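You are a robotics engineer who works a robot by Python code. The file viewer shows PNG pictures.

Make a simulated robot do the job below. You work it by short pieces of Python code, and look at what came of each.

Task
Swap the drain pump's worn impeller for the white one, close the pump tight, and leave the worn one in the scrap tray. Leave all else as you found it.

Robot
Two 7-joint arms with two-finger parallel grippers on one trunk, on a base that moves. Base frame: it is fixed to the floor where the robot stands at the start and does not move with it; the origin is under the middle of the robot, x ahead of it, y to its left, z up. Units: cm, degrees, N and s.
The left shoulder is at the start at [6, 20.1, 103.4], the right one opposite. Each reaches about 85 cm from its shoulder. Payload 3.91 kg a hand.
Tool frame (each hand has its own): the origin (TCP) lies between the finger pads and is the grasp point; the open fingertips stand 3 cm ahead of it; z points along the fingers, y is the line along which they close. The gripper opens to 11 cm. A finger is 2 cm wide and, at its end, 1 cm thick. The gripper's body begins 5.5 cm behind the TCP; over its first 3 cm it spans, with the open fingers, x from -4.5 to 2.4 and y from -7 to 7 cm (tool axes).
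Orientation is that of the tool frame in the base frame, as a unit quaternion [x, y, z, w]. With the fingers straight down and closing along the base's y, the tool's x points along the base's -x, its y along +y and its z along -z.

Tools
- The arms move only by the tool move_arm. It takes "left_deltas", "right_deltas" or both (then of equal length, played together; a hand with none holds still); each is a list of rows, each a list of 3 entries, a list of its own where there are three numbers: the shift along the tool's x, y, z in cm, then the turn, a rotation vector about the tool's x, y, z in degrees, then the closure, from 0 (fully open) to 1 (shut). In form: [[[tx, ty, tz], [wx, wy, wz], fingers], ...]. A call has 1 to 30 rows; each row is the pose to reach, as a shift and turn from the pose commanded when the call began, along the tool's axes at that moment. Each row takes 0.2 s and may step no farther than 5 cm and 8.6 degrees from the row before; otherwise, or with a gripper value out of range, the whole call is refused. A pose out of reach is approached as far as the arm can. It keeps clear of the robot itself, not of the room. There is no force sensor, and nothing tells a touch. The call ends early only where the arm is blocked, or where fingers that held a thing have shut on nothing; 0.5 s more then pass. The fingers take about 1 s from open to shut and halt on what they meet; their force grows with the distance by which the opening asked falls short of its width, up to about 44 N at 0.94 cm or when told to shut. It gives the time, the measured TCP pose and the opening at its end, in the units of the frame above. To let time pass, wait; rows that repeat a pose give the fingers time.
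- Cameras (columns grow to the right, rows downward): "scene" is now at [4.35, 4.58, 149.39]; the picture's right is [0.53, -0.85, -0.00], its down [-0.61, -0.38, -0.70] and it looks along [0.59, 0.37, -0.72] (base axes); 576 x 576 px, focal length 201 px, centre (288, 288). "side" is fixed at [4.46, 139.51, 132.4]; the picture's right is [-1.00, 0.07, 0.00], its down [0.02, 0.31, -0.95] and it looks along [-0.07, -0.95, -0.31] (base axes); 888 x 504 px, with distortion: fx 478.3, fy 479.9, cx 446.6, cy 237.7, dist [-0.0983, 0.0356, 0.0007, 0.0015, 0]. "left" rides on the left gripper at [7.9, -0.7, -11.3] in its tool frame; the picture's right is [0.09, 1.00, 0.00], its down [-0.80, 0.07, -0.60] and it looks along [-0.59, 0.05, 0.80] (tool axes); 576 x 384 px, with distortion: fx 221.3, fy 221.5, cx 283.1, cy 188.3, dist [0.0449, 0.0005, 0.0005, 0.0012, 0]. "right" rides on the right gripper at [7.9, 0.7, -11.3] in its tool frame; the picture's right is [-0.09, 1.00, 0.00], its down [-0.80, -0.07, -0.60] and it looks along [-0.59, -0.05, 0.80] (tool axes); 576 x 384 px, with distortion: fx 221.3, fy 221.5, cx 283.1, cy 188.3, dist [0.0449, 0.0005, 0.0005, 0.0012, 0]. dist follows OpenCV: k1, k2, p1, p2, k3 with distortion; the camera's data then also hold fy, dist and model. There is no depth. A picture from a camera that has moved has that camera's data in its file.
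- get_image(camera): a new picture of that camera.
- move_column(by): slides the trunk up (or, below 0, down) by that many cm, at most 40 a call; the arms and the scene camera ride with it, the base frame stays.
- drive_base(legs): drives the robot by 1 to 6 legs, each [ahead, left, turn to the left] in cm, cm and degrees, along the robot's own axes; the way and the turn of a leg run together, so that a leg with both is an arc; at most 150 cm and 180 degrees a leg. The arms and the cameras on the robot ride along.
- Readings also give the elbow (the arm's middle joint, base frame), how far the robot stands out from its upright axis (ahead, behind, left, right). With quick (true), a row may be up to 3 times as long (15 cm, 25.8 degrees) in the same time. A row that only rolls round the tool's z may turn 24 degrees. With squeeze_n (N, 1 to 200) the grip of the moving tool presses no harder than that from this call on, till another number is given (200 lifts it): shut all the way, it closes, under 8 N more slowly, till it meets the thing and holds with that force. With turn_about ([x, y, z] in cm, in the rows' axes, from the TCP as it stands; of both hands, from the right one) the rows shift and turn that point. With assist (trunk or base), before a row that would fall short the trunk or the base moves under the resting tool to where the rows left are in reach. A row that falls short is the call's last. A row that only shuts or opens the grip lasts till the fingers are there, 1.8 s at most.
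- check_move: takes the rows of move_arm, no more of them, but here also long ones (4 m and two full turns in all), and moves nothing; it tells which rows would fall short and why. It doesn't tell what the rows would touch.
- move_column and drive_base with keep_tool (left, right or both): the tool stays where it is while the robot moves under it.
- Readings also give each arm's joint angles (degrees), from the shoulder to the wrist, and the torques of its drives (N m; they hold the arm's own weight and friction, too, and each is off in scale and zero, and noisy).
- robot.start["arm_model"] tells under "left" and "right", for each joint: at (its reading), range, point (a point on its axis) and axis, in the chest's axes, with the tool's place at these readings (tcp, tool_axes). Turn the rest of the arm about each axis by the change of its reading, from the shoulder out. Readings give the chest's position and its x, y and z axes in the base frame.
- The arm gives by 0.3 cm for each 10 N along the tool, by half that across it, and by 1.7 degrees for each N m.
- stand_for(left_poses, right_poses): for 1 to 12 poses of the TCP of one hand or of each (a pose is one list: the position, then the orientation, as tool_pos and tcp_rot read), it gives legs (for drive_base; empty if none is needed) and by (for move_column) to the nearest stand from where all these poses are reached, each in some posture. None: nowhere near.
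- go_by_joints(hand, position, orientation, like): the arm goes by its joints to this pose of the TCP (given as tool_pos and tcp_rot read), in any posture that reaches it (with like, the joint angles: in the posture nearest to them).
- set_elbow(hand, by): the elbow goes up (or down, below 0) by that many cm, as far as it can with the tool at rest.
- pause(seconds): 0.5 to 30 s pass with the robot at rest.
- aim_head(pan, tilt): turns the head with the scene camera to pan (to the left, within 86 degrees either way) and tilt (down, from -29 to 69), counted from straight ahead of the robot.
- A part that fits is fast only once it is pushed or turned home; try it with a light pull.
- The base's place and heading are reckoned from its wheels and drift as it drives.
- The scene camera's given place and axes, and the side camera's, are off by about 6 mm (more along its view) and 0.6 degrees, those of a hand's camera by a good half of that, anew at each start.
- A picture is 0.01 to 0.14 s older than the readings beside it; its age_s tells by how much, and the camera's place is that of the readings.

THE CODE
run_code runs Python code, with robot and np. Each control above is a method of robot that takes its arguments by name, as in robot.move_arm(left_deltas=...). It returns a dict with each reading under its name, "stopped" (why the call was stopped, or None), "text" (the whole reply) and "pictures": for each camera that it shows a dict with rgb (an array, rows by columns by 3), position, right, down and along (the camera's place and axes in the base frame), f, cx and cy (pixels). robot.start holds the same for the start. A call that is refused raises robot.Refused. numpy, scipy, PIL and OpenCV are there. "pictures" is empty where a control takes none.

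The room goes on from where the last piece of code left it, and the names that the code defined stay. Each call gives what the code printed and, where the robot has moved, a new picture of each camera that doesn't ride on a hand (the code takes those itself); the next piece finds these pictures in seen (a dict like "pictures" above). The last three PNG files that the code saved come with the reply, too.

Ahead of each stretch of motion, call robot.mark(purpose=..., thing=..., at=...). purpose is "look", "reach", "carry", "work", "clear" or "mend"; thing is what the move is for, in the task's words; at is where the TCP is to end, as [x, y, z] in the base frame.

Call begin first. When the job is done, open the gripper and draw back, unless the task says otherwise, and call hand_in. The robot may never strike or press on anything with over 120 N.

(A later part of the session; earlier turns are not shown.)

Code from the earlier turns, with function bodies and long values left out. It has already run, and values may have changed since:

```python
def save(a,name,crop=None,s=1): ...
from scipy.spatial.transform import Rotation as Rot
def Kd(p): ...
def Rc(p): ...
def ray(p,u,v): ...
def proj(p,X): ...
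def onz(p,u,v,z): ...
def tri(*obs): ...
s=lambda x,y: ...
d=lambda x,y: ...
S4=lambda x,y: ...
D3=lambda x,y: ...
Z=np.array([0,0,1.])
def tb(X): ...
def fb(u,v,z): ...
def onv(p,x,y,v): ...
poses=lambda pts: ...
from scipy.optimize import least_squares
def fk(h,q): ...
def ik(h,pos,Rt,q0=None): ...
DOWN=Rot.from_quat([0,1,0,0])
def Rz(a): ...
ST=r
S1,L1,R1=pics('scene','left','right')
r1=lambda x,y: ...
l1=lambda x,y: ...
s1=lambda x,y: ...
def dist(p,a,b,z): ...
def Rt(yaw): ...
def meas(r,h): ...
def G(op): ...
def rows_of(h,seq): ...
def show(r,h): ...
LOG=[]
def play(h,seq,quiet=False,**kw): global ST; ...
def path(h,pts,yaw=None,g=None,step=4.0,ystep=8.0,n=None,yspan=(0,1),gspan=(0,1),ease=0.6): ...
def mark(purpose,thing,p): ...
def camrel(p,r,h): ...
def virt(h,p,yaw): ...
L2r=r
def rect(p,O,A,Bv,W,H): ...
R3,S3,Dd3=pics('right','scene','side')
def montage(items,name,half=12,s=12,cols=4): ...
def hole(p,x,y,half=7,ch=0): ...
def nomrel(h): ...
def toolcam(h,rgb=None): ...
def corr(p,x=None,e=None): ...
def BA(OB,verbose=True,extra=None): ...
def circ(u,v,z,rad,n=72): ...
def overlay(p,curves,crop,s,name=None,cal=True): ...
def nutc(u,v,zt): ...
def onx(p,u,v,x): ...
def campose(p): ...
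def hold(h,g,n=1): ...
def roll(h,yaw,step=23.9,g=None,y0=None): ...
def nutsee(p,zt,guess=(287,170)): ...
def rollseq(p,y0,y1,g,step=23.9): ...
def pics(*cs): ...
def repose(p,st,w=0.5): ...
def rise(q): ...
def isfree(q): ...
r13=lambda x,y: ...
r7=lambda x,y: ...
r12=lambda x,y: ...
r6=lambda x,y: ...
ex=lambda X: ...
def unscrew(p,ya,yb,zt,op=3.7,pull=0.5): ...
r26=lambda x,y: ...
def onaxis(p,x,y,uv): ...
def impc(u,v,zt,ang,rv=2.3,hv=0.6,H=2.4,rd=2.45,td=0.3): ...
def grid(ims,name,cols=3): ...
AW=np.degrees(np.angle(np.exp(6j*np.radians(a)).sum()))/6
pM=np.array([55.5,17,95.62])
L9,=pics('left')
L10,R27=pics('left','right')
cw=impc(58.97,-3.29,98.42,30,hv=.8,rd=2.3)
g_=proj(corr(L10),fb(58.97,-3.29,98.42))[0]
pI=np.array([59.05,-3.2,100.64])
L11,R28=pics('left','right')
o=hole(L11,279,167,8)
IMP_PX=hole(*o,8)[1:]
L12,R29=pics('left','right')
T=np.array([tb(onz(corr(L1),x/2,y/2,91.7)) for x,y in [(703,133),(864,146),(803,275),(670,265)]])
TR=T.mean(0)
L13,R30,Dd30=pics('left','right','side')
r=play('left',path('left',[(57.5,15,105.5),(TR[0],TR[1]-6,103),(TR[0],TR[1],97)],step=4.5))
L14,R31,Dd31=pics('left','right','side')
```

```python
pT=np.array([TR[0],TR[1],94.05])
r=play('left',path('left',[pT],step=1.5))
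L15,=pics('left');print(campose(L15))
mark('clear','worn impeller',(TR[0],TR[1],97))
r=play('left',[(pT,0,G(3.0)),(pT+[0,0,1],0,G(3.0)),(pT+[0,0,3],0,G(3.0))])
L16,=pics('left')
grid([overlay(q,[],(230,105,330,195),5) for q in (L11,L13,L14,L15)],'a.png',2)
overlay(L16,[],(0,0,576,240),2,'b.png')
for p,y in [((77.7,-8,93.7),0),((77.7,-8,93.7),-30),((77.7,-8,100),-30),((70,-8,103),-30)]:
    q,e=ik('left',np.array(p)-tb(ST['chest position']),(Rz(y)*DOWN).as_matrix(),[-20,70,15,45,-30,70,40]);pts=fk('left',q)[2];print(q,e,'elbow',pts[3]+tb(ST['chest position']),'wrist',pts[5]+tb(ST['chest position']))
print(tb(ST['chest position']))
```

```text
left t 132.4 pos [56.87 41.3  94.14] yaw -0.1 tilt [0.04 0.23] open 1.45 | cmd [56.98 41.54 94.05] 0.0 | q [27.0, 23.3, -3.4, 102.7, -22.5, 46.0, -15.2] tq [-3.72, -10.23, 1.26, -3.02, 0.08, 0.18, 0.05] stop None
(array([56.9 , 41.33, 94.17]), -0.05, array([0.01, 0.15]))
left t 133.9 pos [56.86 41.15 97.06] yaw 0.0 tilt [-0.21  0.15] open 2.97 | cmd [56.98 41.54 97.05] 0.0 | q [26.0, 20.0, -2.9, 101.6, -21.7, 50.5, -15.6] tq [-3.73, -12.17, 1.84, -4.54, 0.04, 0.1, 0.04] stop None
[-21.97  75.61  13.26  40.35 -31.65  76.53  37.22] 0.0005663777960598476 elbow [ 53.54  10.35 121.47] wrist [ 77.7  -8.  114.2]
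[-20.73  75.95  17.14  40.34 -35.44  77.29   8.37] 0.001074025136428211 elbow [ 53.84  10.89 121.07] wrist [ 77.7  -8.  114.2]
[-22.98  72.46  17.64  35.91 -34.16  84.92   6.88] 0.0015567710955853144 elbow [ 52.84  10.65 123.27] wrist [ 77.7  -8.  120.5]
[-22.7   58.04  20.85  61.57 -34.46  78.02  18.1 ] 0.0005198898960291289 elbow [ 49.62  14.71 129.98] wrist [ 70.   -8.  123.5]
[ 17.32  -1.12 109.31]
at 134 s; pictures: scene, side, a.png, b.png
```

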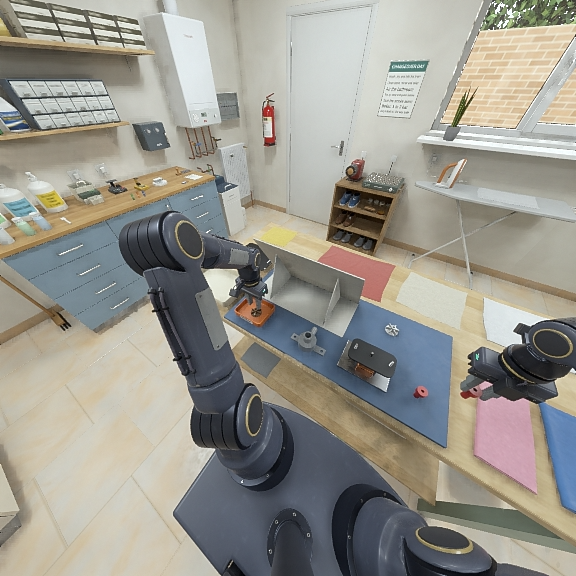

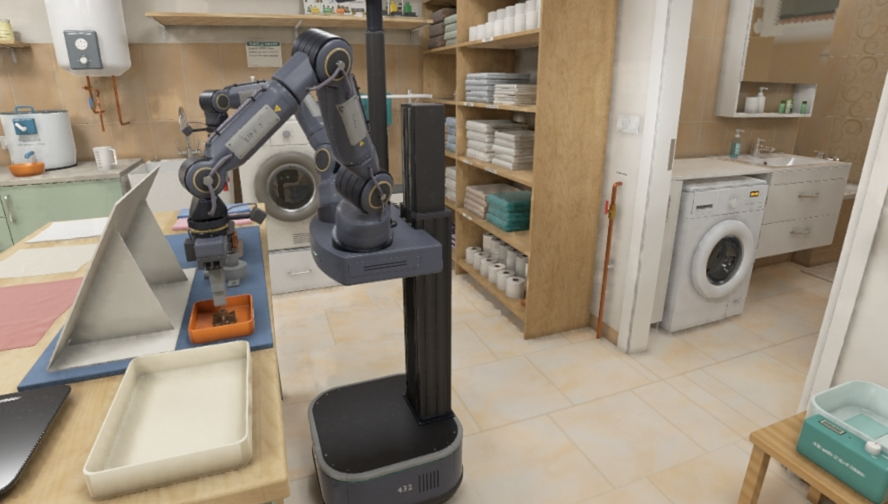

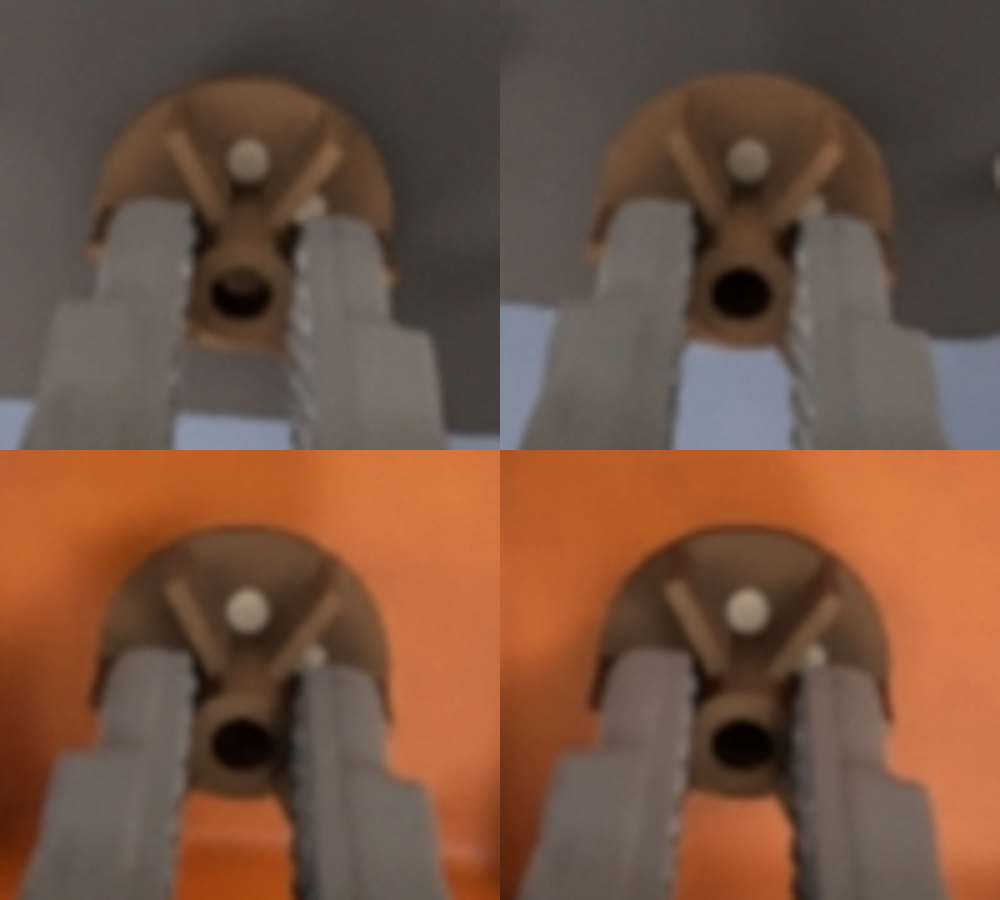

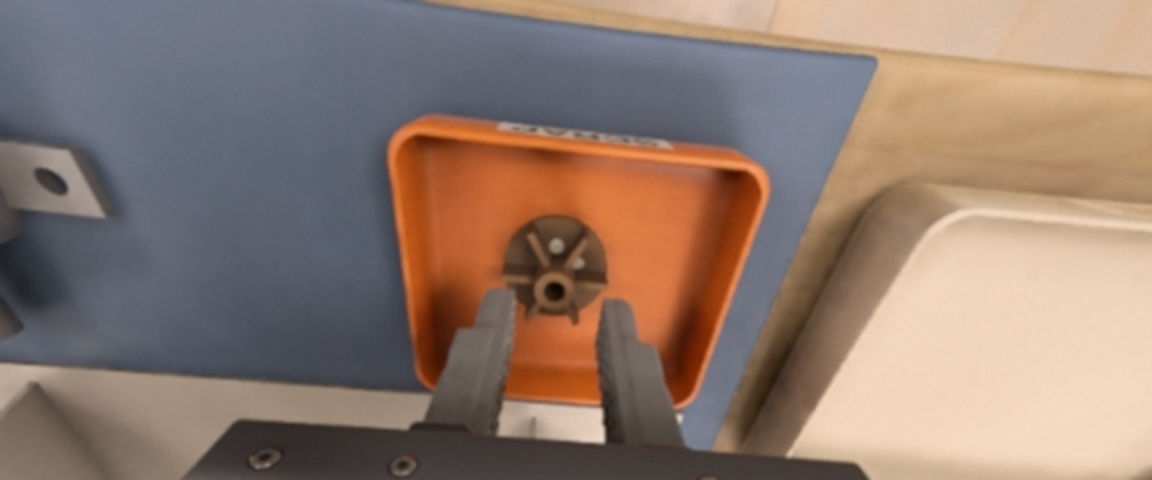

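```python
CH=tb(ST['chest position']);COR=np.array([68.98,7.15,115.54])
def segd(a,b,p):
    t=np.clip((p-a)@(b-a)/((b-a)@(b-a)),0,1);return np.linalg.norm(a+t*(b-a)-p),t
def ik3(h,pos,Rm_,j3,q0):
    def f(q):
        p,Rm,_=fk(h,q);return np.r_[p-pos,Rot.from_matrix(Rm.T@Rm_).as_rotvec()*57,q[2]-j3]
    return least_squares(f,q0).x
for j3 in (-20,-10,0,10,20):
    q=ik3('left',np.array([77.7,-8,93.7])-CH,(Rz(70)*DOWN).as_matrix(),j3,[-20,70,j3,45,-30,70,100]);pts=fk('left',q)[2]
    print(q,pts[3]+CH,segd(pts[3]+CH,pts[5]+CH,COR))
print([(h[0],round(l[h+'_joint angles'][6]),round(l[h+'_joint angles'][2]),round(l[h+'_joint angles'][3])) for h,c,l in LOG if h=='left'])
# forearm width from the head camera while the left arm was stretched out
e=np.array(L2r['left_elbow']);w=np.array(L2r['left_tool_pos'])+[0,0,20.5];dirn=(w-e)/np.linalg.norm(w-e);lat=np.cross(Z,dirn);lat/=np.linalg.norm(lat);up=np.cross(dirn,lat)
rings=[np.array([e+t*(w-e)+5*(np.cos(a)*lat+np.sin(a)*up) for a in np.linspace(0,6.28,60)]) for t in (0.3,0.5,0.7)]
overlay(S3,rings,(215,120,365,290),6,'a.png')
```

```text
[-32.87  76.23 -20.    40.37   1.62  73.55  95.76] [ 50.75   5.   123.04] (np.float64(10.252617741687045), np.float64(0.5440886661602646))
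[-29.65  75.4  -10.    40.37  -8.52  73.76  99.4 ] [ 51.6    6.7  122.93] (np.float64(9.391092529631372), np.float64(0.5254119383078573))
[-26.35  75.12   0.    40.37 -18.54  74.57 102.91] [ 52.45   8.34 122.5 ] (np.float64(8.479896616562126), np.float64(0.5081108276776063))
[-23.04  75.4   10.    40.37 -28.44  75.96 106.21] [ 53.28   9.87 121.78] (np.float64(7.535474176350509), np.float64(0.4925696511782824))
[-19.82  76.23  20.    40.37 -38.23  77.88 109.21] [ 54.06  11.28 120.76] (np.float64(6.5845729382827125), np.float64(0.47916278365150106))
[('l', 160, -19, 32), ('l', 85, 8, 85), ('l', 52, 16, 90), ('l', 54, 14, 94), ('l', 53, 14, 94), ('l', 52, 15, 90), ('l', 33, 6, 119), ('l', 33, 6, 119), ('l', 54, 15, 93), ('l', 54, 14, 95), ('l', 54, 14, 95), ('l', 53, 14, 93), ('l', -16, -3, 102), ('l', -15, -3, 103), ('l', -16, -3, 102)]
at 134 s; pictures: a.png
```

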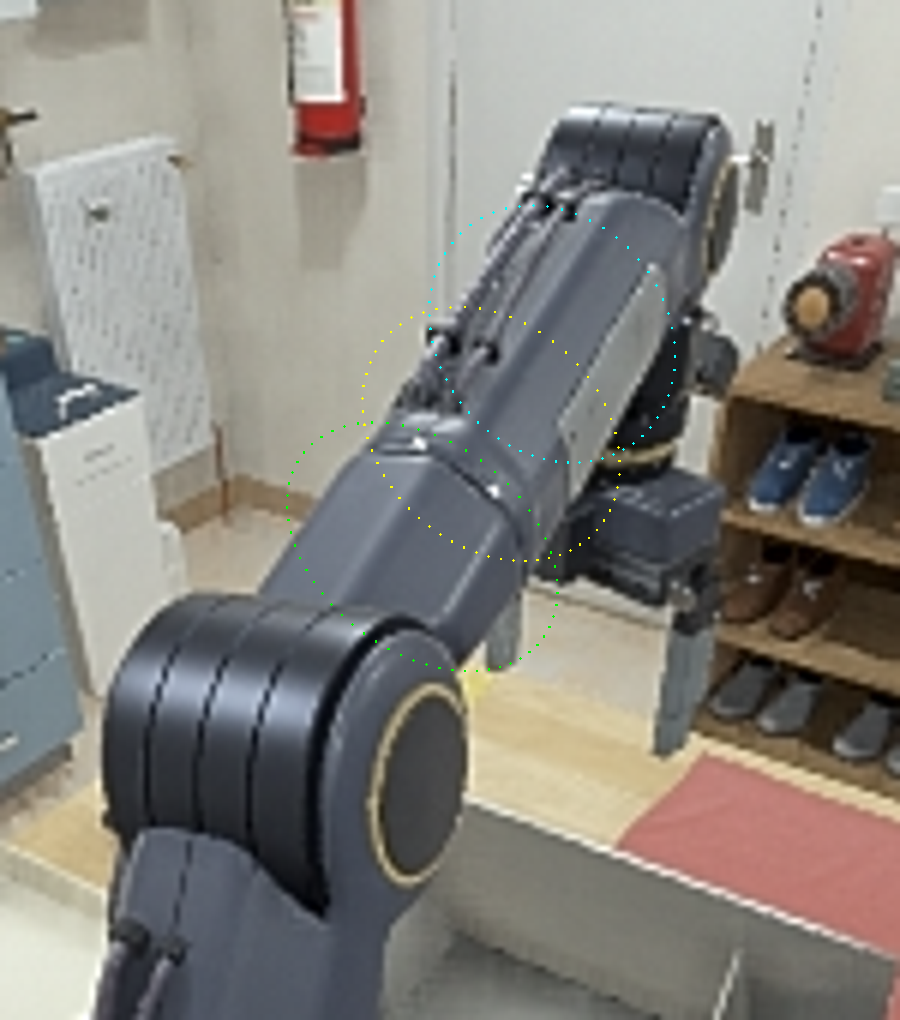

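```python
mark('reach','white impeller',(77.7,-7.97,93.65))
seq=path('left',[(56.6,32,103),(57.5,6,104),(62.5,-4.5,103.6),(70,-7.6,102),(77.75,-7.85,98)],yaw=40,yspan=(0.68,1),step=4.8,ystep=8.4)
print(len(seq));print(np.array([np.r_[s_[0],s_[1]] for s_ in seq]))
print(robot.check_move(left_deltas=rows_of('left',seq))['text'])
k=max(i for i,s_ in enumerate(seq) if s_[0][0]<72.5)+1
def fclear(r): return segd(tb(r['left_elbow']),tb(r['left_tool_pos'])+[0,0,20.5],COR)
r=play('left',seq[:k]);print(fclear(r))
if r['left_joint angles'][2]<24:
    r=play('left',seq[k:]);print(fclear(r))
L17,S17=pics('left','scene');print(campose(L17))
cwh=impc(77.69,-7.96,91.34,AW,hv=.8,rd=2.3)
g_=proj(corr(L17),fb(77.69,-7.96,91.34))[0];o=hole(L17,*g_,7);print(g_,o[1:],tb(onz(corr(L17),o[1],o[2],91.34)))
overlay(L17,cwh,(190,60,380,200),6,'a.png');save(S17['rgb'],'b.png',(280,220,480,400),5)
```

```text
19
[[ 56.89  40.16  98.23   0.  ]
 [ 56.78  38.28  99.82   0.  ]
 [ 56.67  35.91 101.54   0.  ]
 [ 56.61  33.06 102.82   0.  ]
 [ 56.61  29.71 103.19   0.  ]
 [ 56.65  25.85 103.45   0.  ]
 [ 56.74  21.59 103.66   0.  ]
 [ 56.89  17.07 103.83   0.  ]
 [ 57.09  12.47 103.94   0.  ]
 [ 57.36   7.98 103.99   0.  ]
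 [ 57.93   3.62 103.98   0.  ]
 [ 59.71  -0.79 103.85   0.  ]
 [ 62.1   -4.13 103.64   0.53]
 [ 65.11  -6.15 103.18   7.11]
 [ 68.73  -7.42 102.36  13.68]
 [ 71.72  -7.69 101.39  20.26]
 [ 74.22  -7.79 100.18  26.84]
 [ 76.25  -7.84  98.98  33.42]
 [ 77.75  -7.85  98.    40.  ]]
every row is in reach
left t 137.7 pos [ 71.49  -7.86 101.33] yaw 20.3 tilt [0.11 0.35] open 2.97 | cmd [ 71.72  -7.69 101.39] 20.3 | q [-27.3, 59.4, 8.3, 58.9, -25.1, 74.9, 62.0] tq [-5.8, -18.42, 2.11, -5.31, -0.1, -0.07, -0.03] stop None
(np.float64(13.217211460640046), np.float64(0.6859252258417805))
left t 139.4 pos [77.67 -8.06 98.04] yaw 40.2 tilt [-0.25  0.07] open 2.97 | cmd [77.75 -7.85 98.  ] 40.0 | q [-26.1, 72.0, 4.1, 38.4, -21.8, 80.3, 73.7] tq [-6.5, -20.78, 1.38, -5.34, 0.03, -0.07, -0.05] stop None
(np.float64(9.721507789920611), np.float64(0.5311960044670108))
(array([77.66, -7.98, 98.06]), 40.07, array([-0.25,  0.06]))
[278.92 139.01] (np.float64(277.6049923312401), np.float64(139.8876087114795)) [77.83 -7.98 91.34]
at 139 s; pictures: scene, side, a.png, b.png
```

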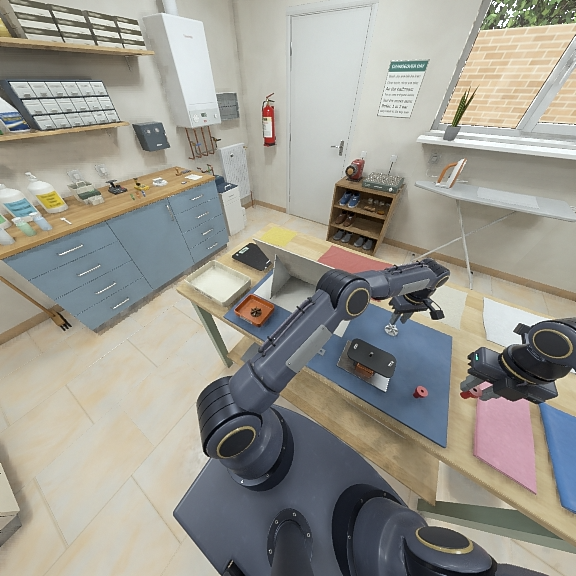

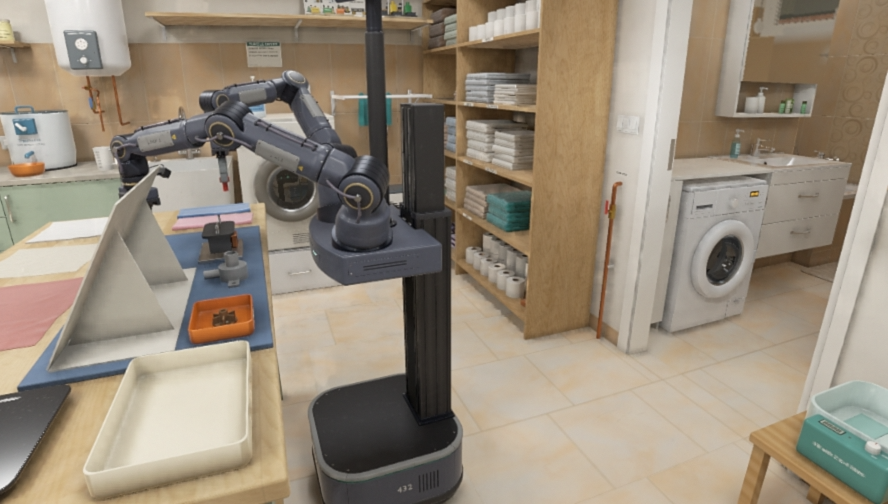

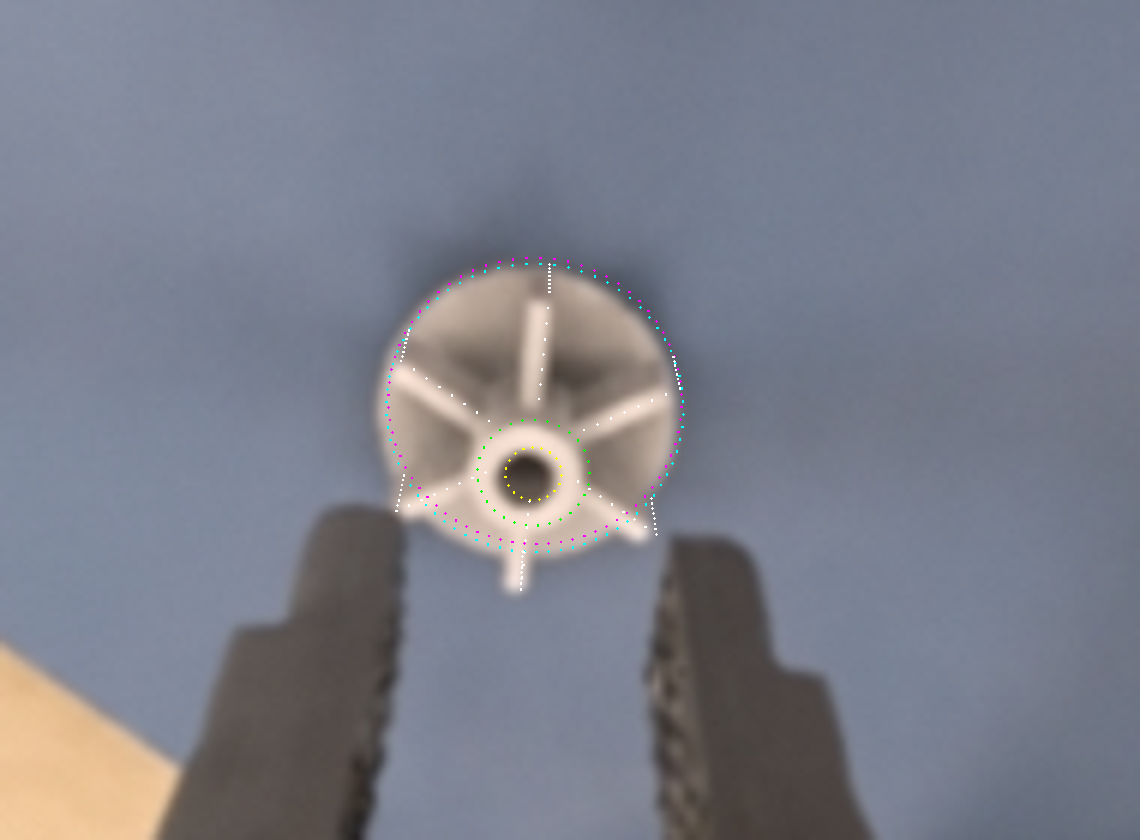

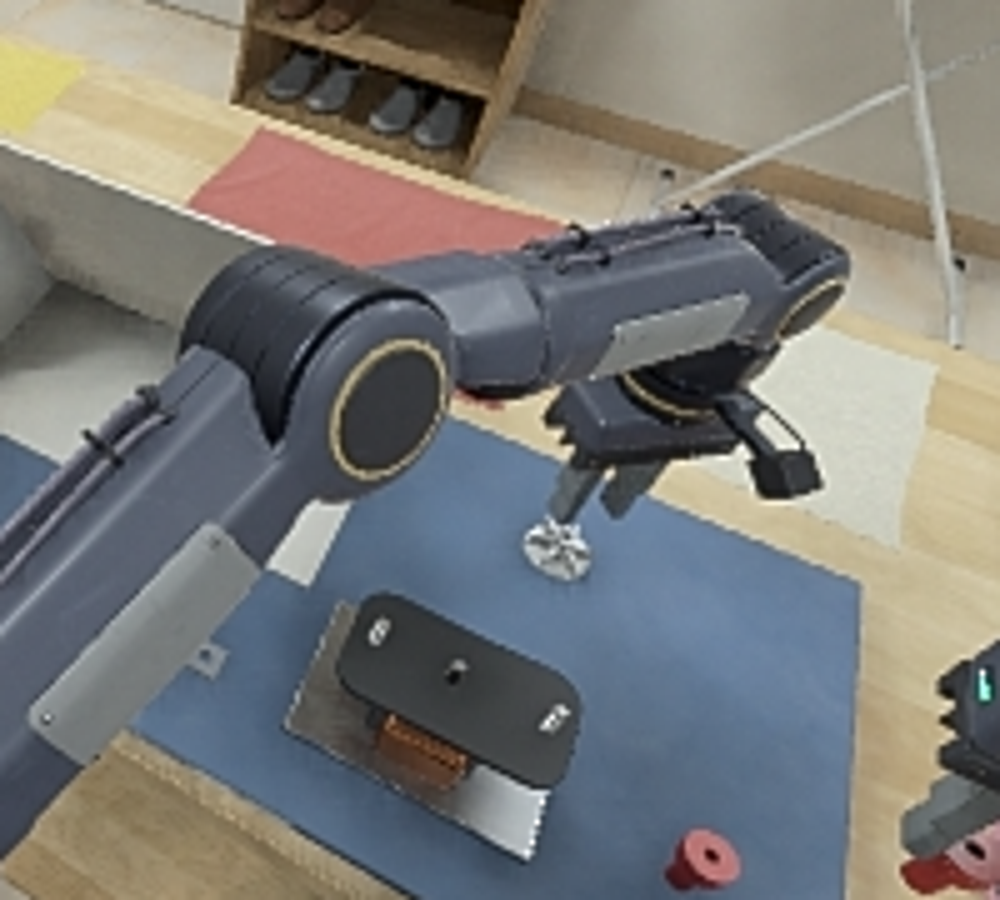

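```python
pW=np.array([77.89,-7.85,93.70])
r=play('left',path('left',[(77.89,-7.85,95.5),pW],g=G(2.5),step=1.8));print(fclear(r))
L18,=pics('left');print(campose(L18));o=hole(L18,278,164,7);o=hole(*o,7);print(o[1:],tb(onz(corr(L18),o[1],o[2],91.34)))
if abs(o[1]-278.2)<2.5 and abs(o[2]-163.9)<2.0:
    r=play('left',[(pW,40,1.0)])
    L19,=pics('left');print(campose(L19));o=hole(L19,278,164,7);o=hole(*o,7);print(o[1:])
    grid([overlay(q,[],(230,105,330,195),5) for q in (L18,L19,L11)],'a.png',2)
else: overlay(L18,cwh,(230,105,330,195),8,'a.png')
```

```text
left t 140.6 pos [77.74 -8.08 93.77] yaw 40.2 tilt [-0.18 -0.27] open 2.47 | cmd [77.89 -7.85 93.7 ] 40.0 | q [-25.0, 74.9, 3.6, 40.3, -21.8, 75.1, 74.0] tq [-5.93, -18.55, 1.03, -5.34, -0.07, -0.18, -0.05] stop None
(np.float64(8.186773706149056), np.float64(0.5051892286459009))
(array([77.74, -8.08, 93.75]), 40.1, array([-0.2 , -0.23]))
(np.float64(279.604773358107), np.float64(165.07095669361044)) [77.73 -7.97 91.34]
left t 141.4 pos [77.83 -8.02 93.81] yaw 40.2 tilt [-0.22 -0.04] open 1.48 | cmd [77.89 -7.85 93.7 ] 40.0 | q [-25.0, 74.9, 3.5, 40.2, -21.9, 75.3, 74.1] tq [-6.28, -18.26, 1.6, -4.53, 0.15, -0.28, -0.03] stop None
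(array([77.87, -8.01, 93.81]), 40.1, array([-0.13, -0.07]))
(np.float64(278.27730131725525), np.float64(164.1320134248527))
at 141 s; pictures: scene, side, a.png
```

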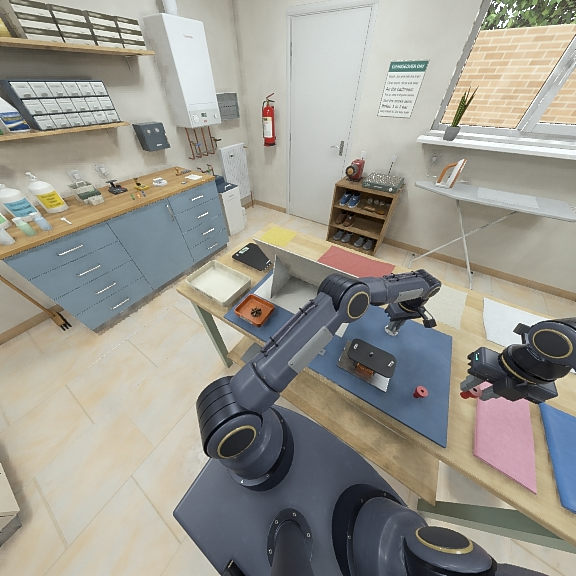

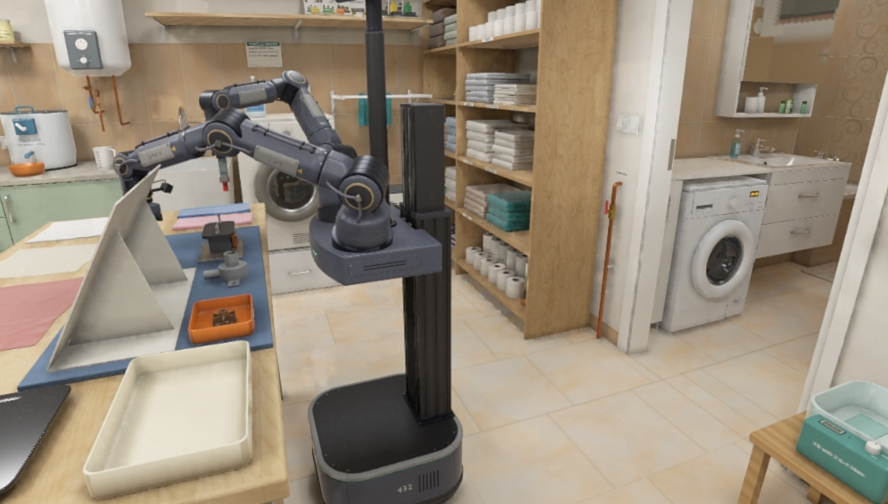

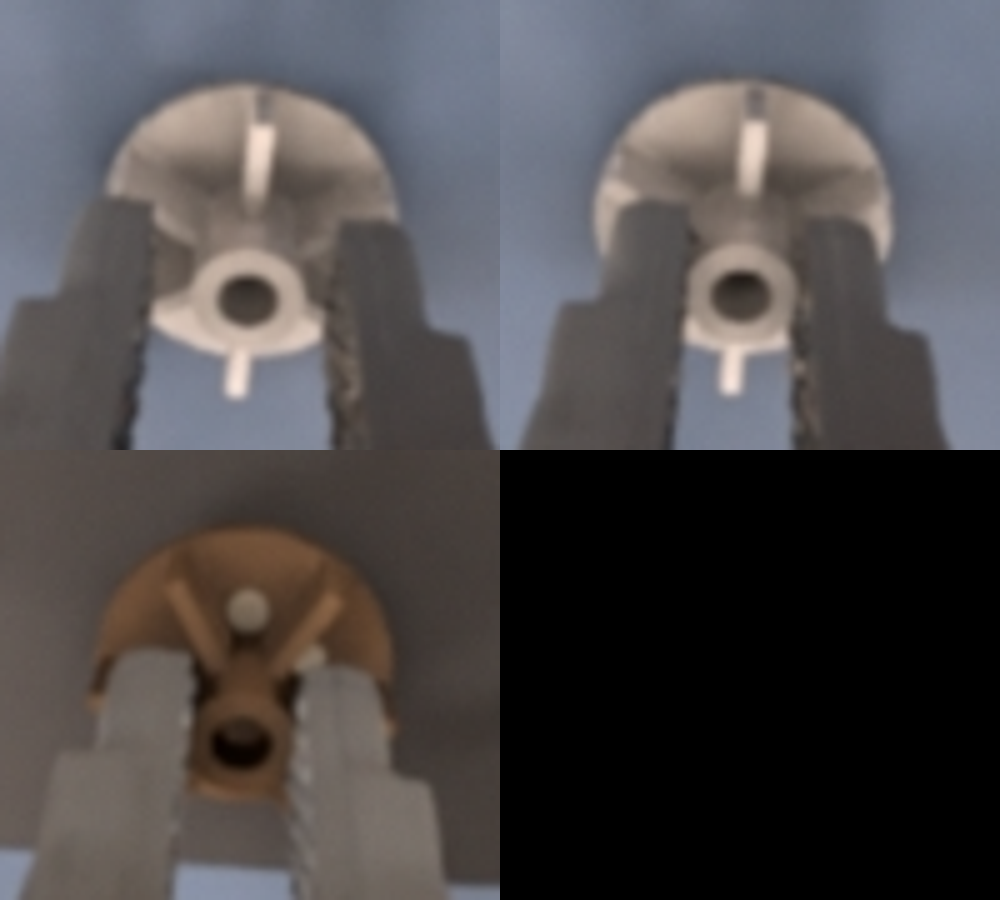

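```python
print('shaft top',onaxis(corr(R31),428/7,70+380/7,(58.97,-3.29)))
mark('carry','white impeller onto the shaft',(58.97,-3.29,100.8))
r=play('left',path('left',[(77.2,-7.8,98.5),(70,-6.4,104.5),(61,-3.6,105),(59.05,-3.2,104.24)],yaw=0,yspan=(0.15,0.9),step=3.5))
L20,R32,Dd32=pics('left','right','side');print(campose(L20));o=hole(L20,278,164,7);o=hole(*o,7);print(o[1:])
st=[circ(58.97,-9.07,98.27,.28,20),circ(58.95,1.69,98.27,.28,20),circ(58.97,-3.29,97.8,.3,20)]
grid([overlay(q,st,(180,50,380,190),5) for q in (L13,L20)],'a.png',1)
grid([overlay(q,st,(0,70,170,190),5) for q in (R30,R32)],'b.png',1)
```

```text
shaft top [58.91 -3.31 97.89]
left t 144.0 pos [ 58.81  -3.27 104.41] yaw 0.3 tilt [0. 0.] open 1.48 | cmd [ 59.05  -3.2  104.24] 0.0 | q [-26.5, 37.3, 13.9, 93.2, -26.3, 65.9, 53.2] tq [-4.47, -12.53, 2.47, -5.24, 0.09, 0.07, -0.03] stop None
(array([ 58.83,  -3.27, 104.45]), 0.21, array([ 0.03, -0.03]))
(np.float64(278.17060729037667), np.float64(164.13155632663086))
at 144 s; pictures: scene, side, a.png, b.png
```

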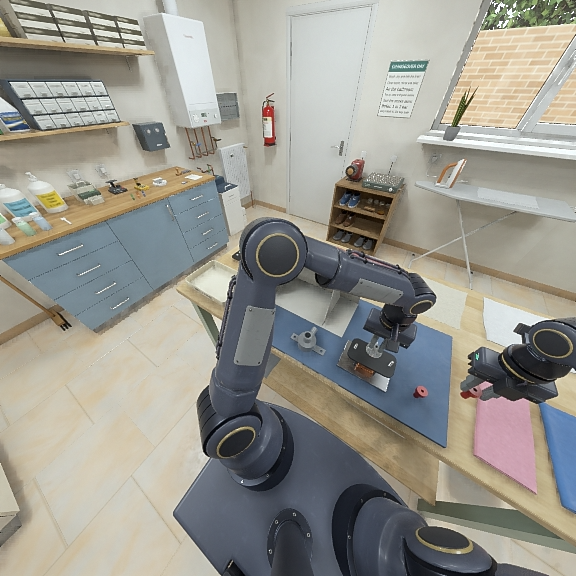

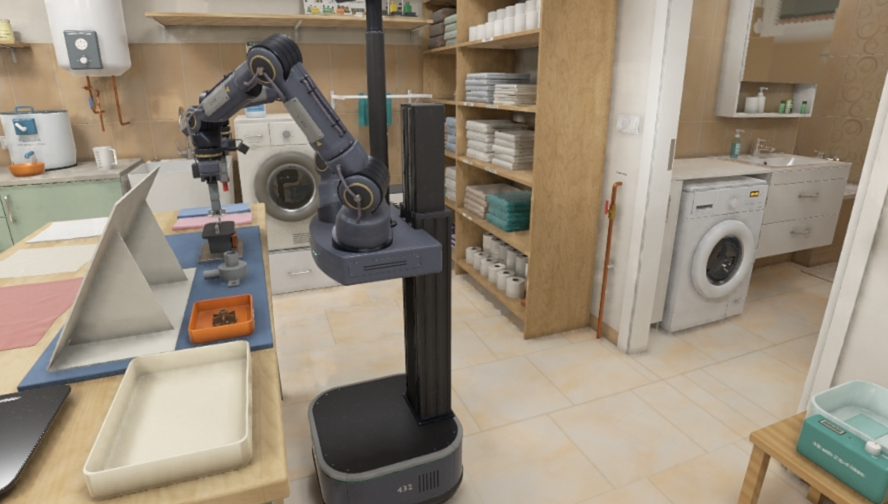

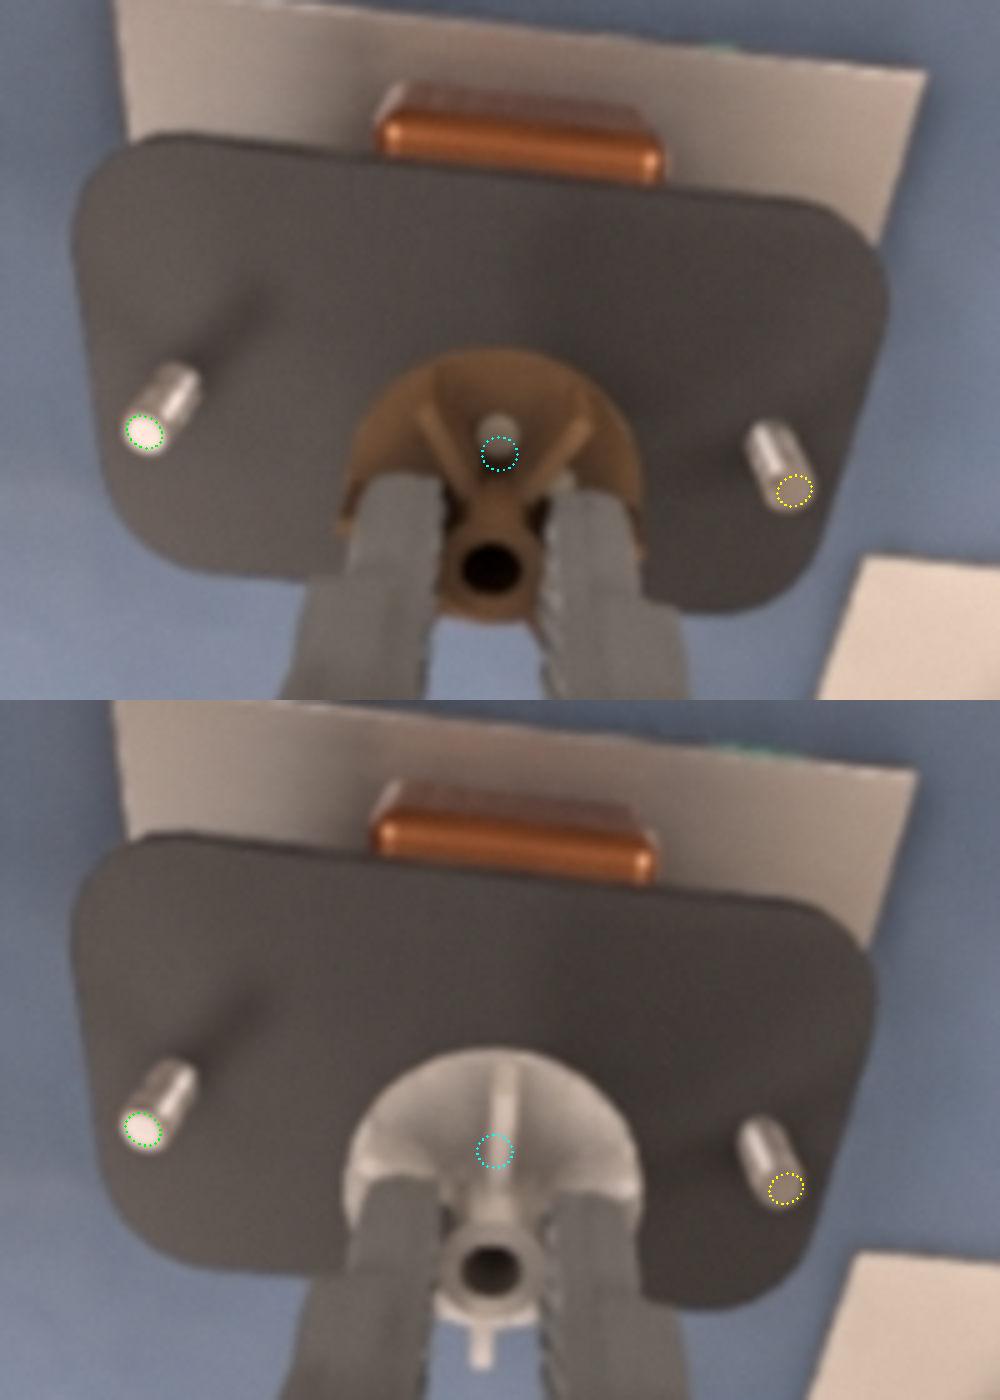

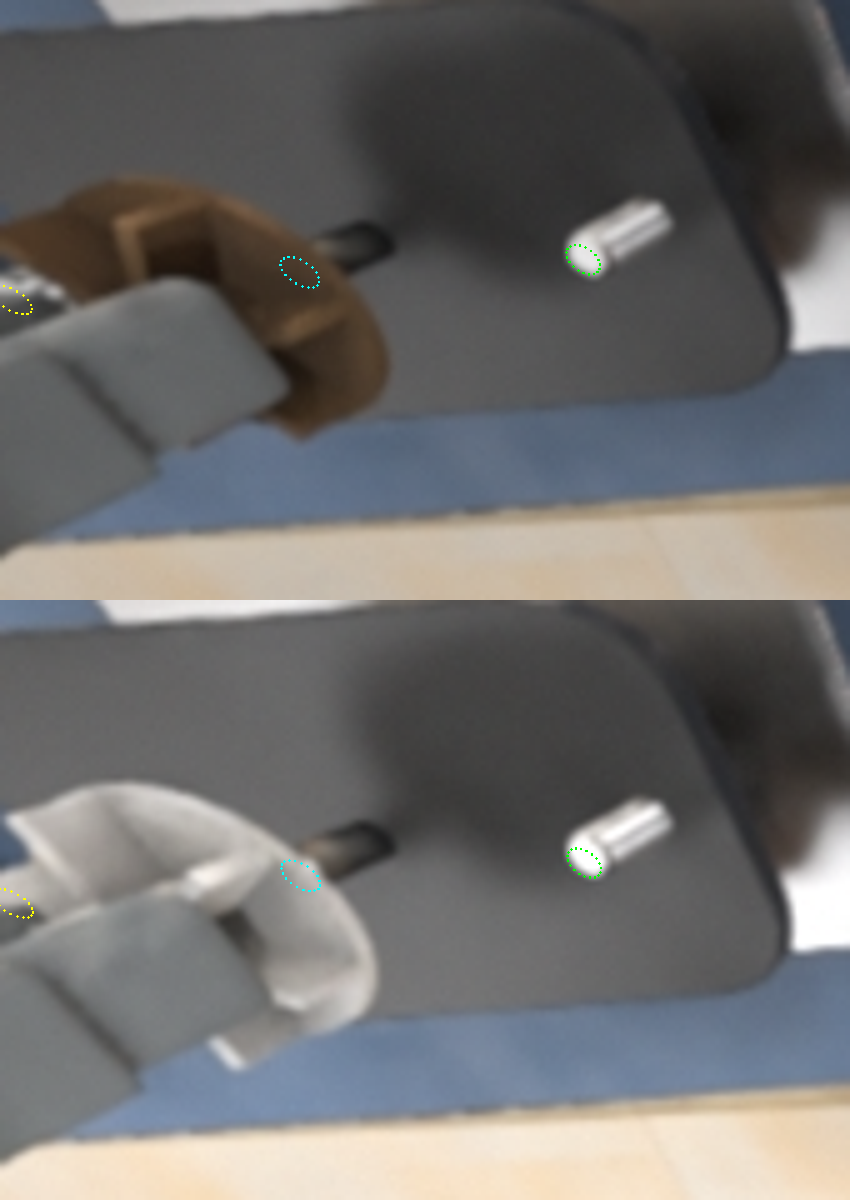

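```python
pS=np.array([59.12,-3.21,103.0])
r=play('left',path('left',[pS],step=0.7))
L21,=pics('left');cp=campose(L21);print(cp)
err=np.array([58.97,-3.30])-cp[0][:2];print('err',err)
pS[:2]+=0.6*err
r=play('left',[(np.r_[pS[:2],z],0,1.0) for z in (102.85,102.6,102.35,102.1)])
L22,R33=pics('left','right');print(campose(L22));o=hole(L22,278,164,7);o=hole(*o,7);print(o[1:])
grid([overlay(q,st,(180,50,380,190),5) for q in (L21,L22)],'a.png',1);overlay(R33,st,(0,70,170,190),6,'b.png')
```

```text
left t 144.7 pos [ 59.02  -3.24 103.12] yaw 0.4 tilt [0. 0.] open 1.48 | cmd [ 59.12  -3.21 103.  ] 0.0 | q [-26.2, 38.4, 13.4, 93.8, -26.9, 64.1, 53.3] tq [-5.14, -12.57, 2.45, -5.09, -0.02, -0.08, 0.06] stop None
(array([ 59.03,  -3.16, 103.22]), 0.32, array([ 0.01, -0.04]))
err [-0.06 -0.14]
left t 146.1 pos [ 59.07  -3.31 102.24] yaw 0.4 tilt [0. 0.] open 1.48 | cmd [ 59.08  -3.29 102.1 ] 0.0 | q [-26.2, 39.4, 13.0, 94.3, -27.3, 62.7, 53.7] tq [-4.05, -13.1, 2.34, -5.23, -0.08, -0.3, -0.03] stop None
(array([ 59.1 ,  -3.37, 102.23]), 0.29, array([-0.  , -0.02]))
(np.float64(278.1378628745544), np.float64(164.14764902894987))
at 146 s; pictures: scene, side, a.png, b.png
```

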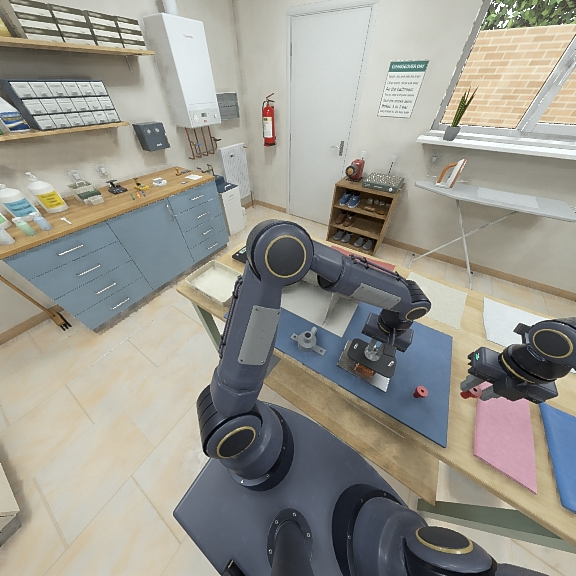

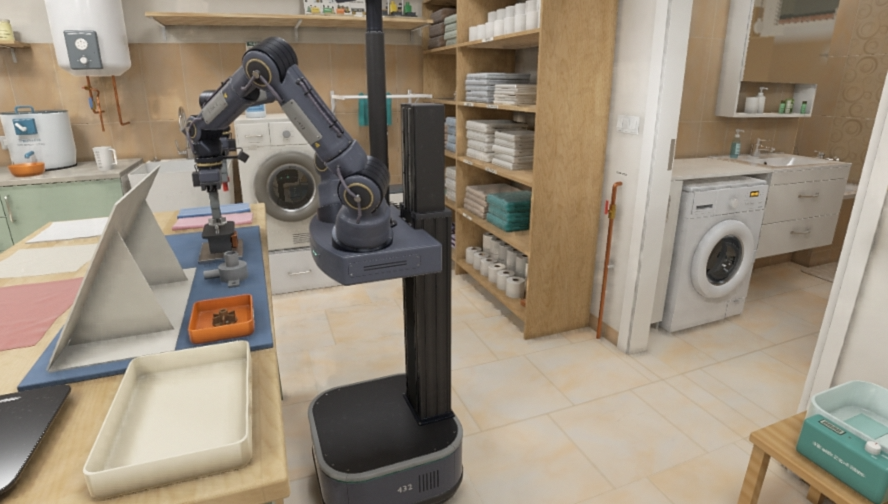

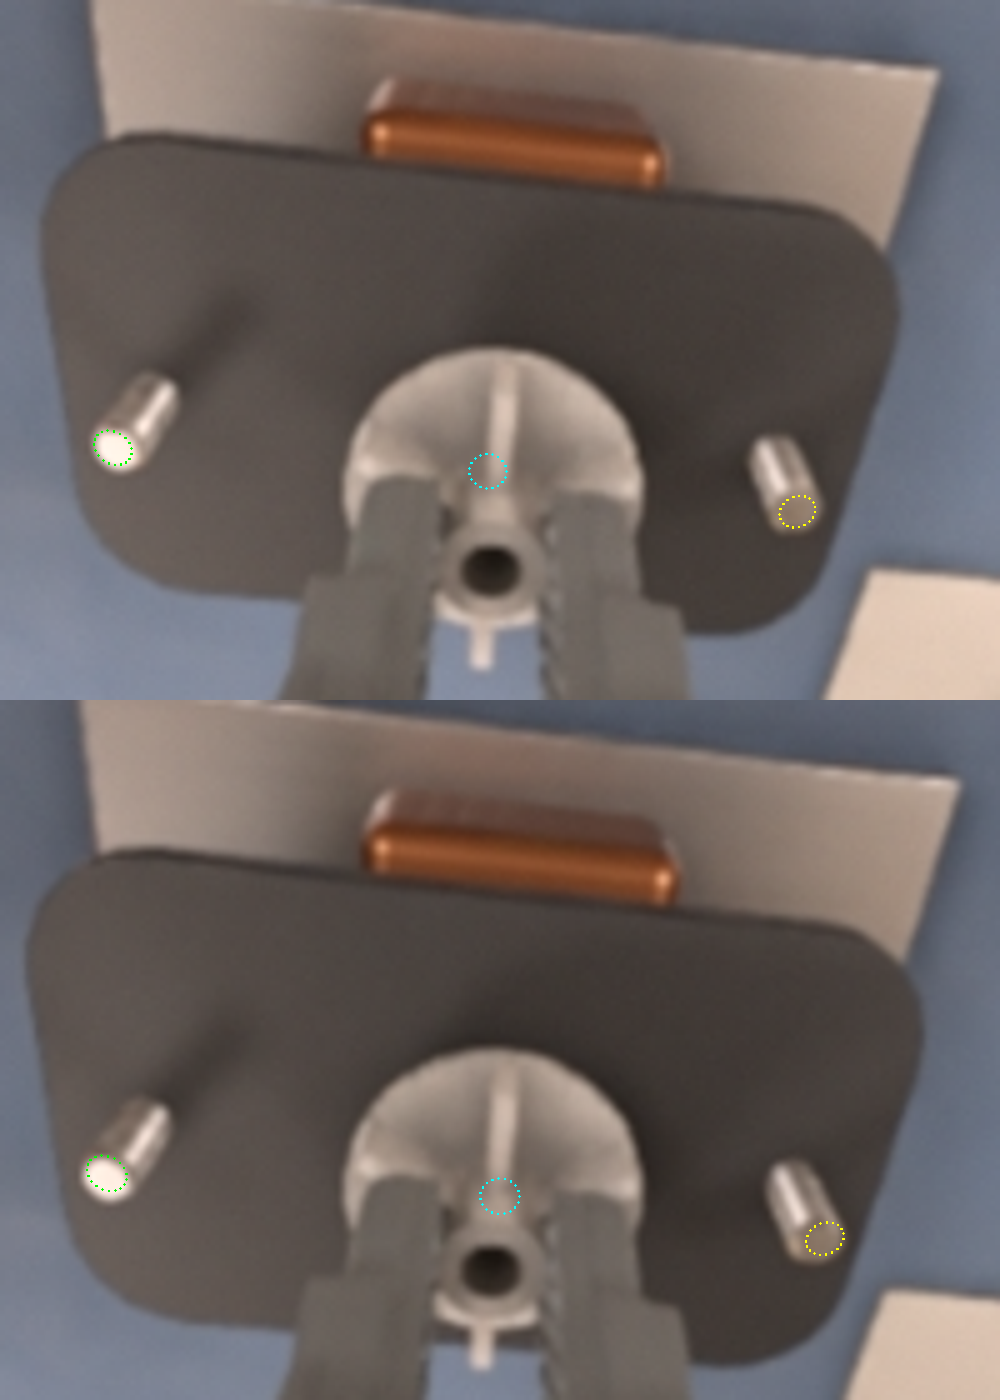

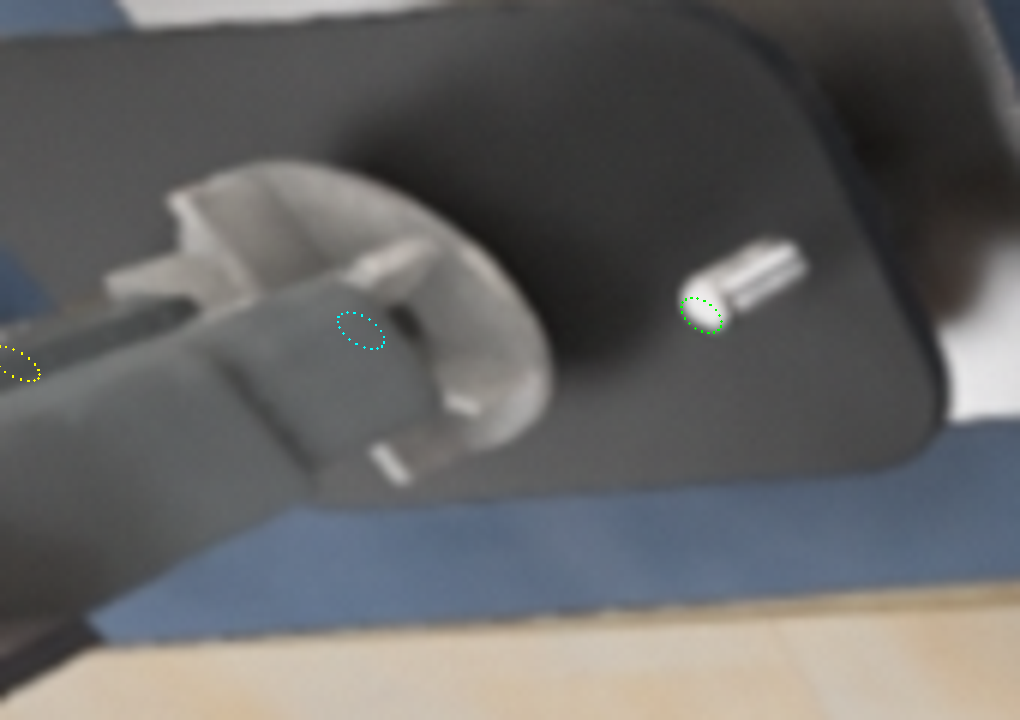

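```python
mark('work','press the white impeller home',(58.97,-3.29,100.75))
pS[:2]=[59.05,-3.26]
r=play('left',[(np.r_[pS[:2],z],0,1.0) for z in (101.7,101.3,100.9,100.55,100.2,99.9)])
L23,R34=pics('left','right');print(campose(L23));o=hole(L23,278,164,7);o=hole(*o,7);print(o[1:])
grid([overlay(q,st,(170,60,390,200),5) for q in (L11,L23)],'a.png',1)
grid([overlay(q,cw[2:4],(0,70,130,170),7) for q in (R28,R34)],'b.png',1)
```

```text
left t 147.5 pos [ 58.98  -3.35 100.78] yaw -0.2 tilt [0. 0.] open 1.48 | cmd [59.05 -3.26 99.9 ] 0.0 | q [-26.1, 40.8, 12.4, 95.2, -28.0, 60.4, 53.9] tq [-2.34, -3.92, 0.44, -1.26, -0.09, -1.02, -0.11] stop None
(array([ 58.99,  -3.3 , 100.84]), -0.12, array([0.05, 0.  ]))
(np.float64(278.0620414501264), np.float64(164.50593032175811))
at 148 s; pictures: scene, side, a.png, b.png
```

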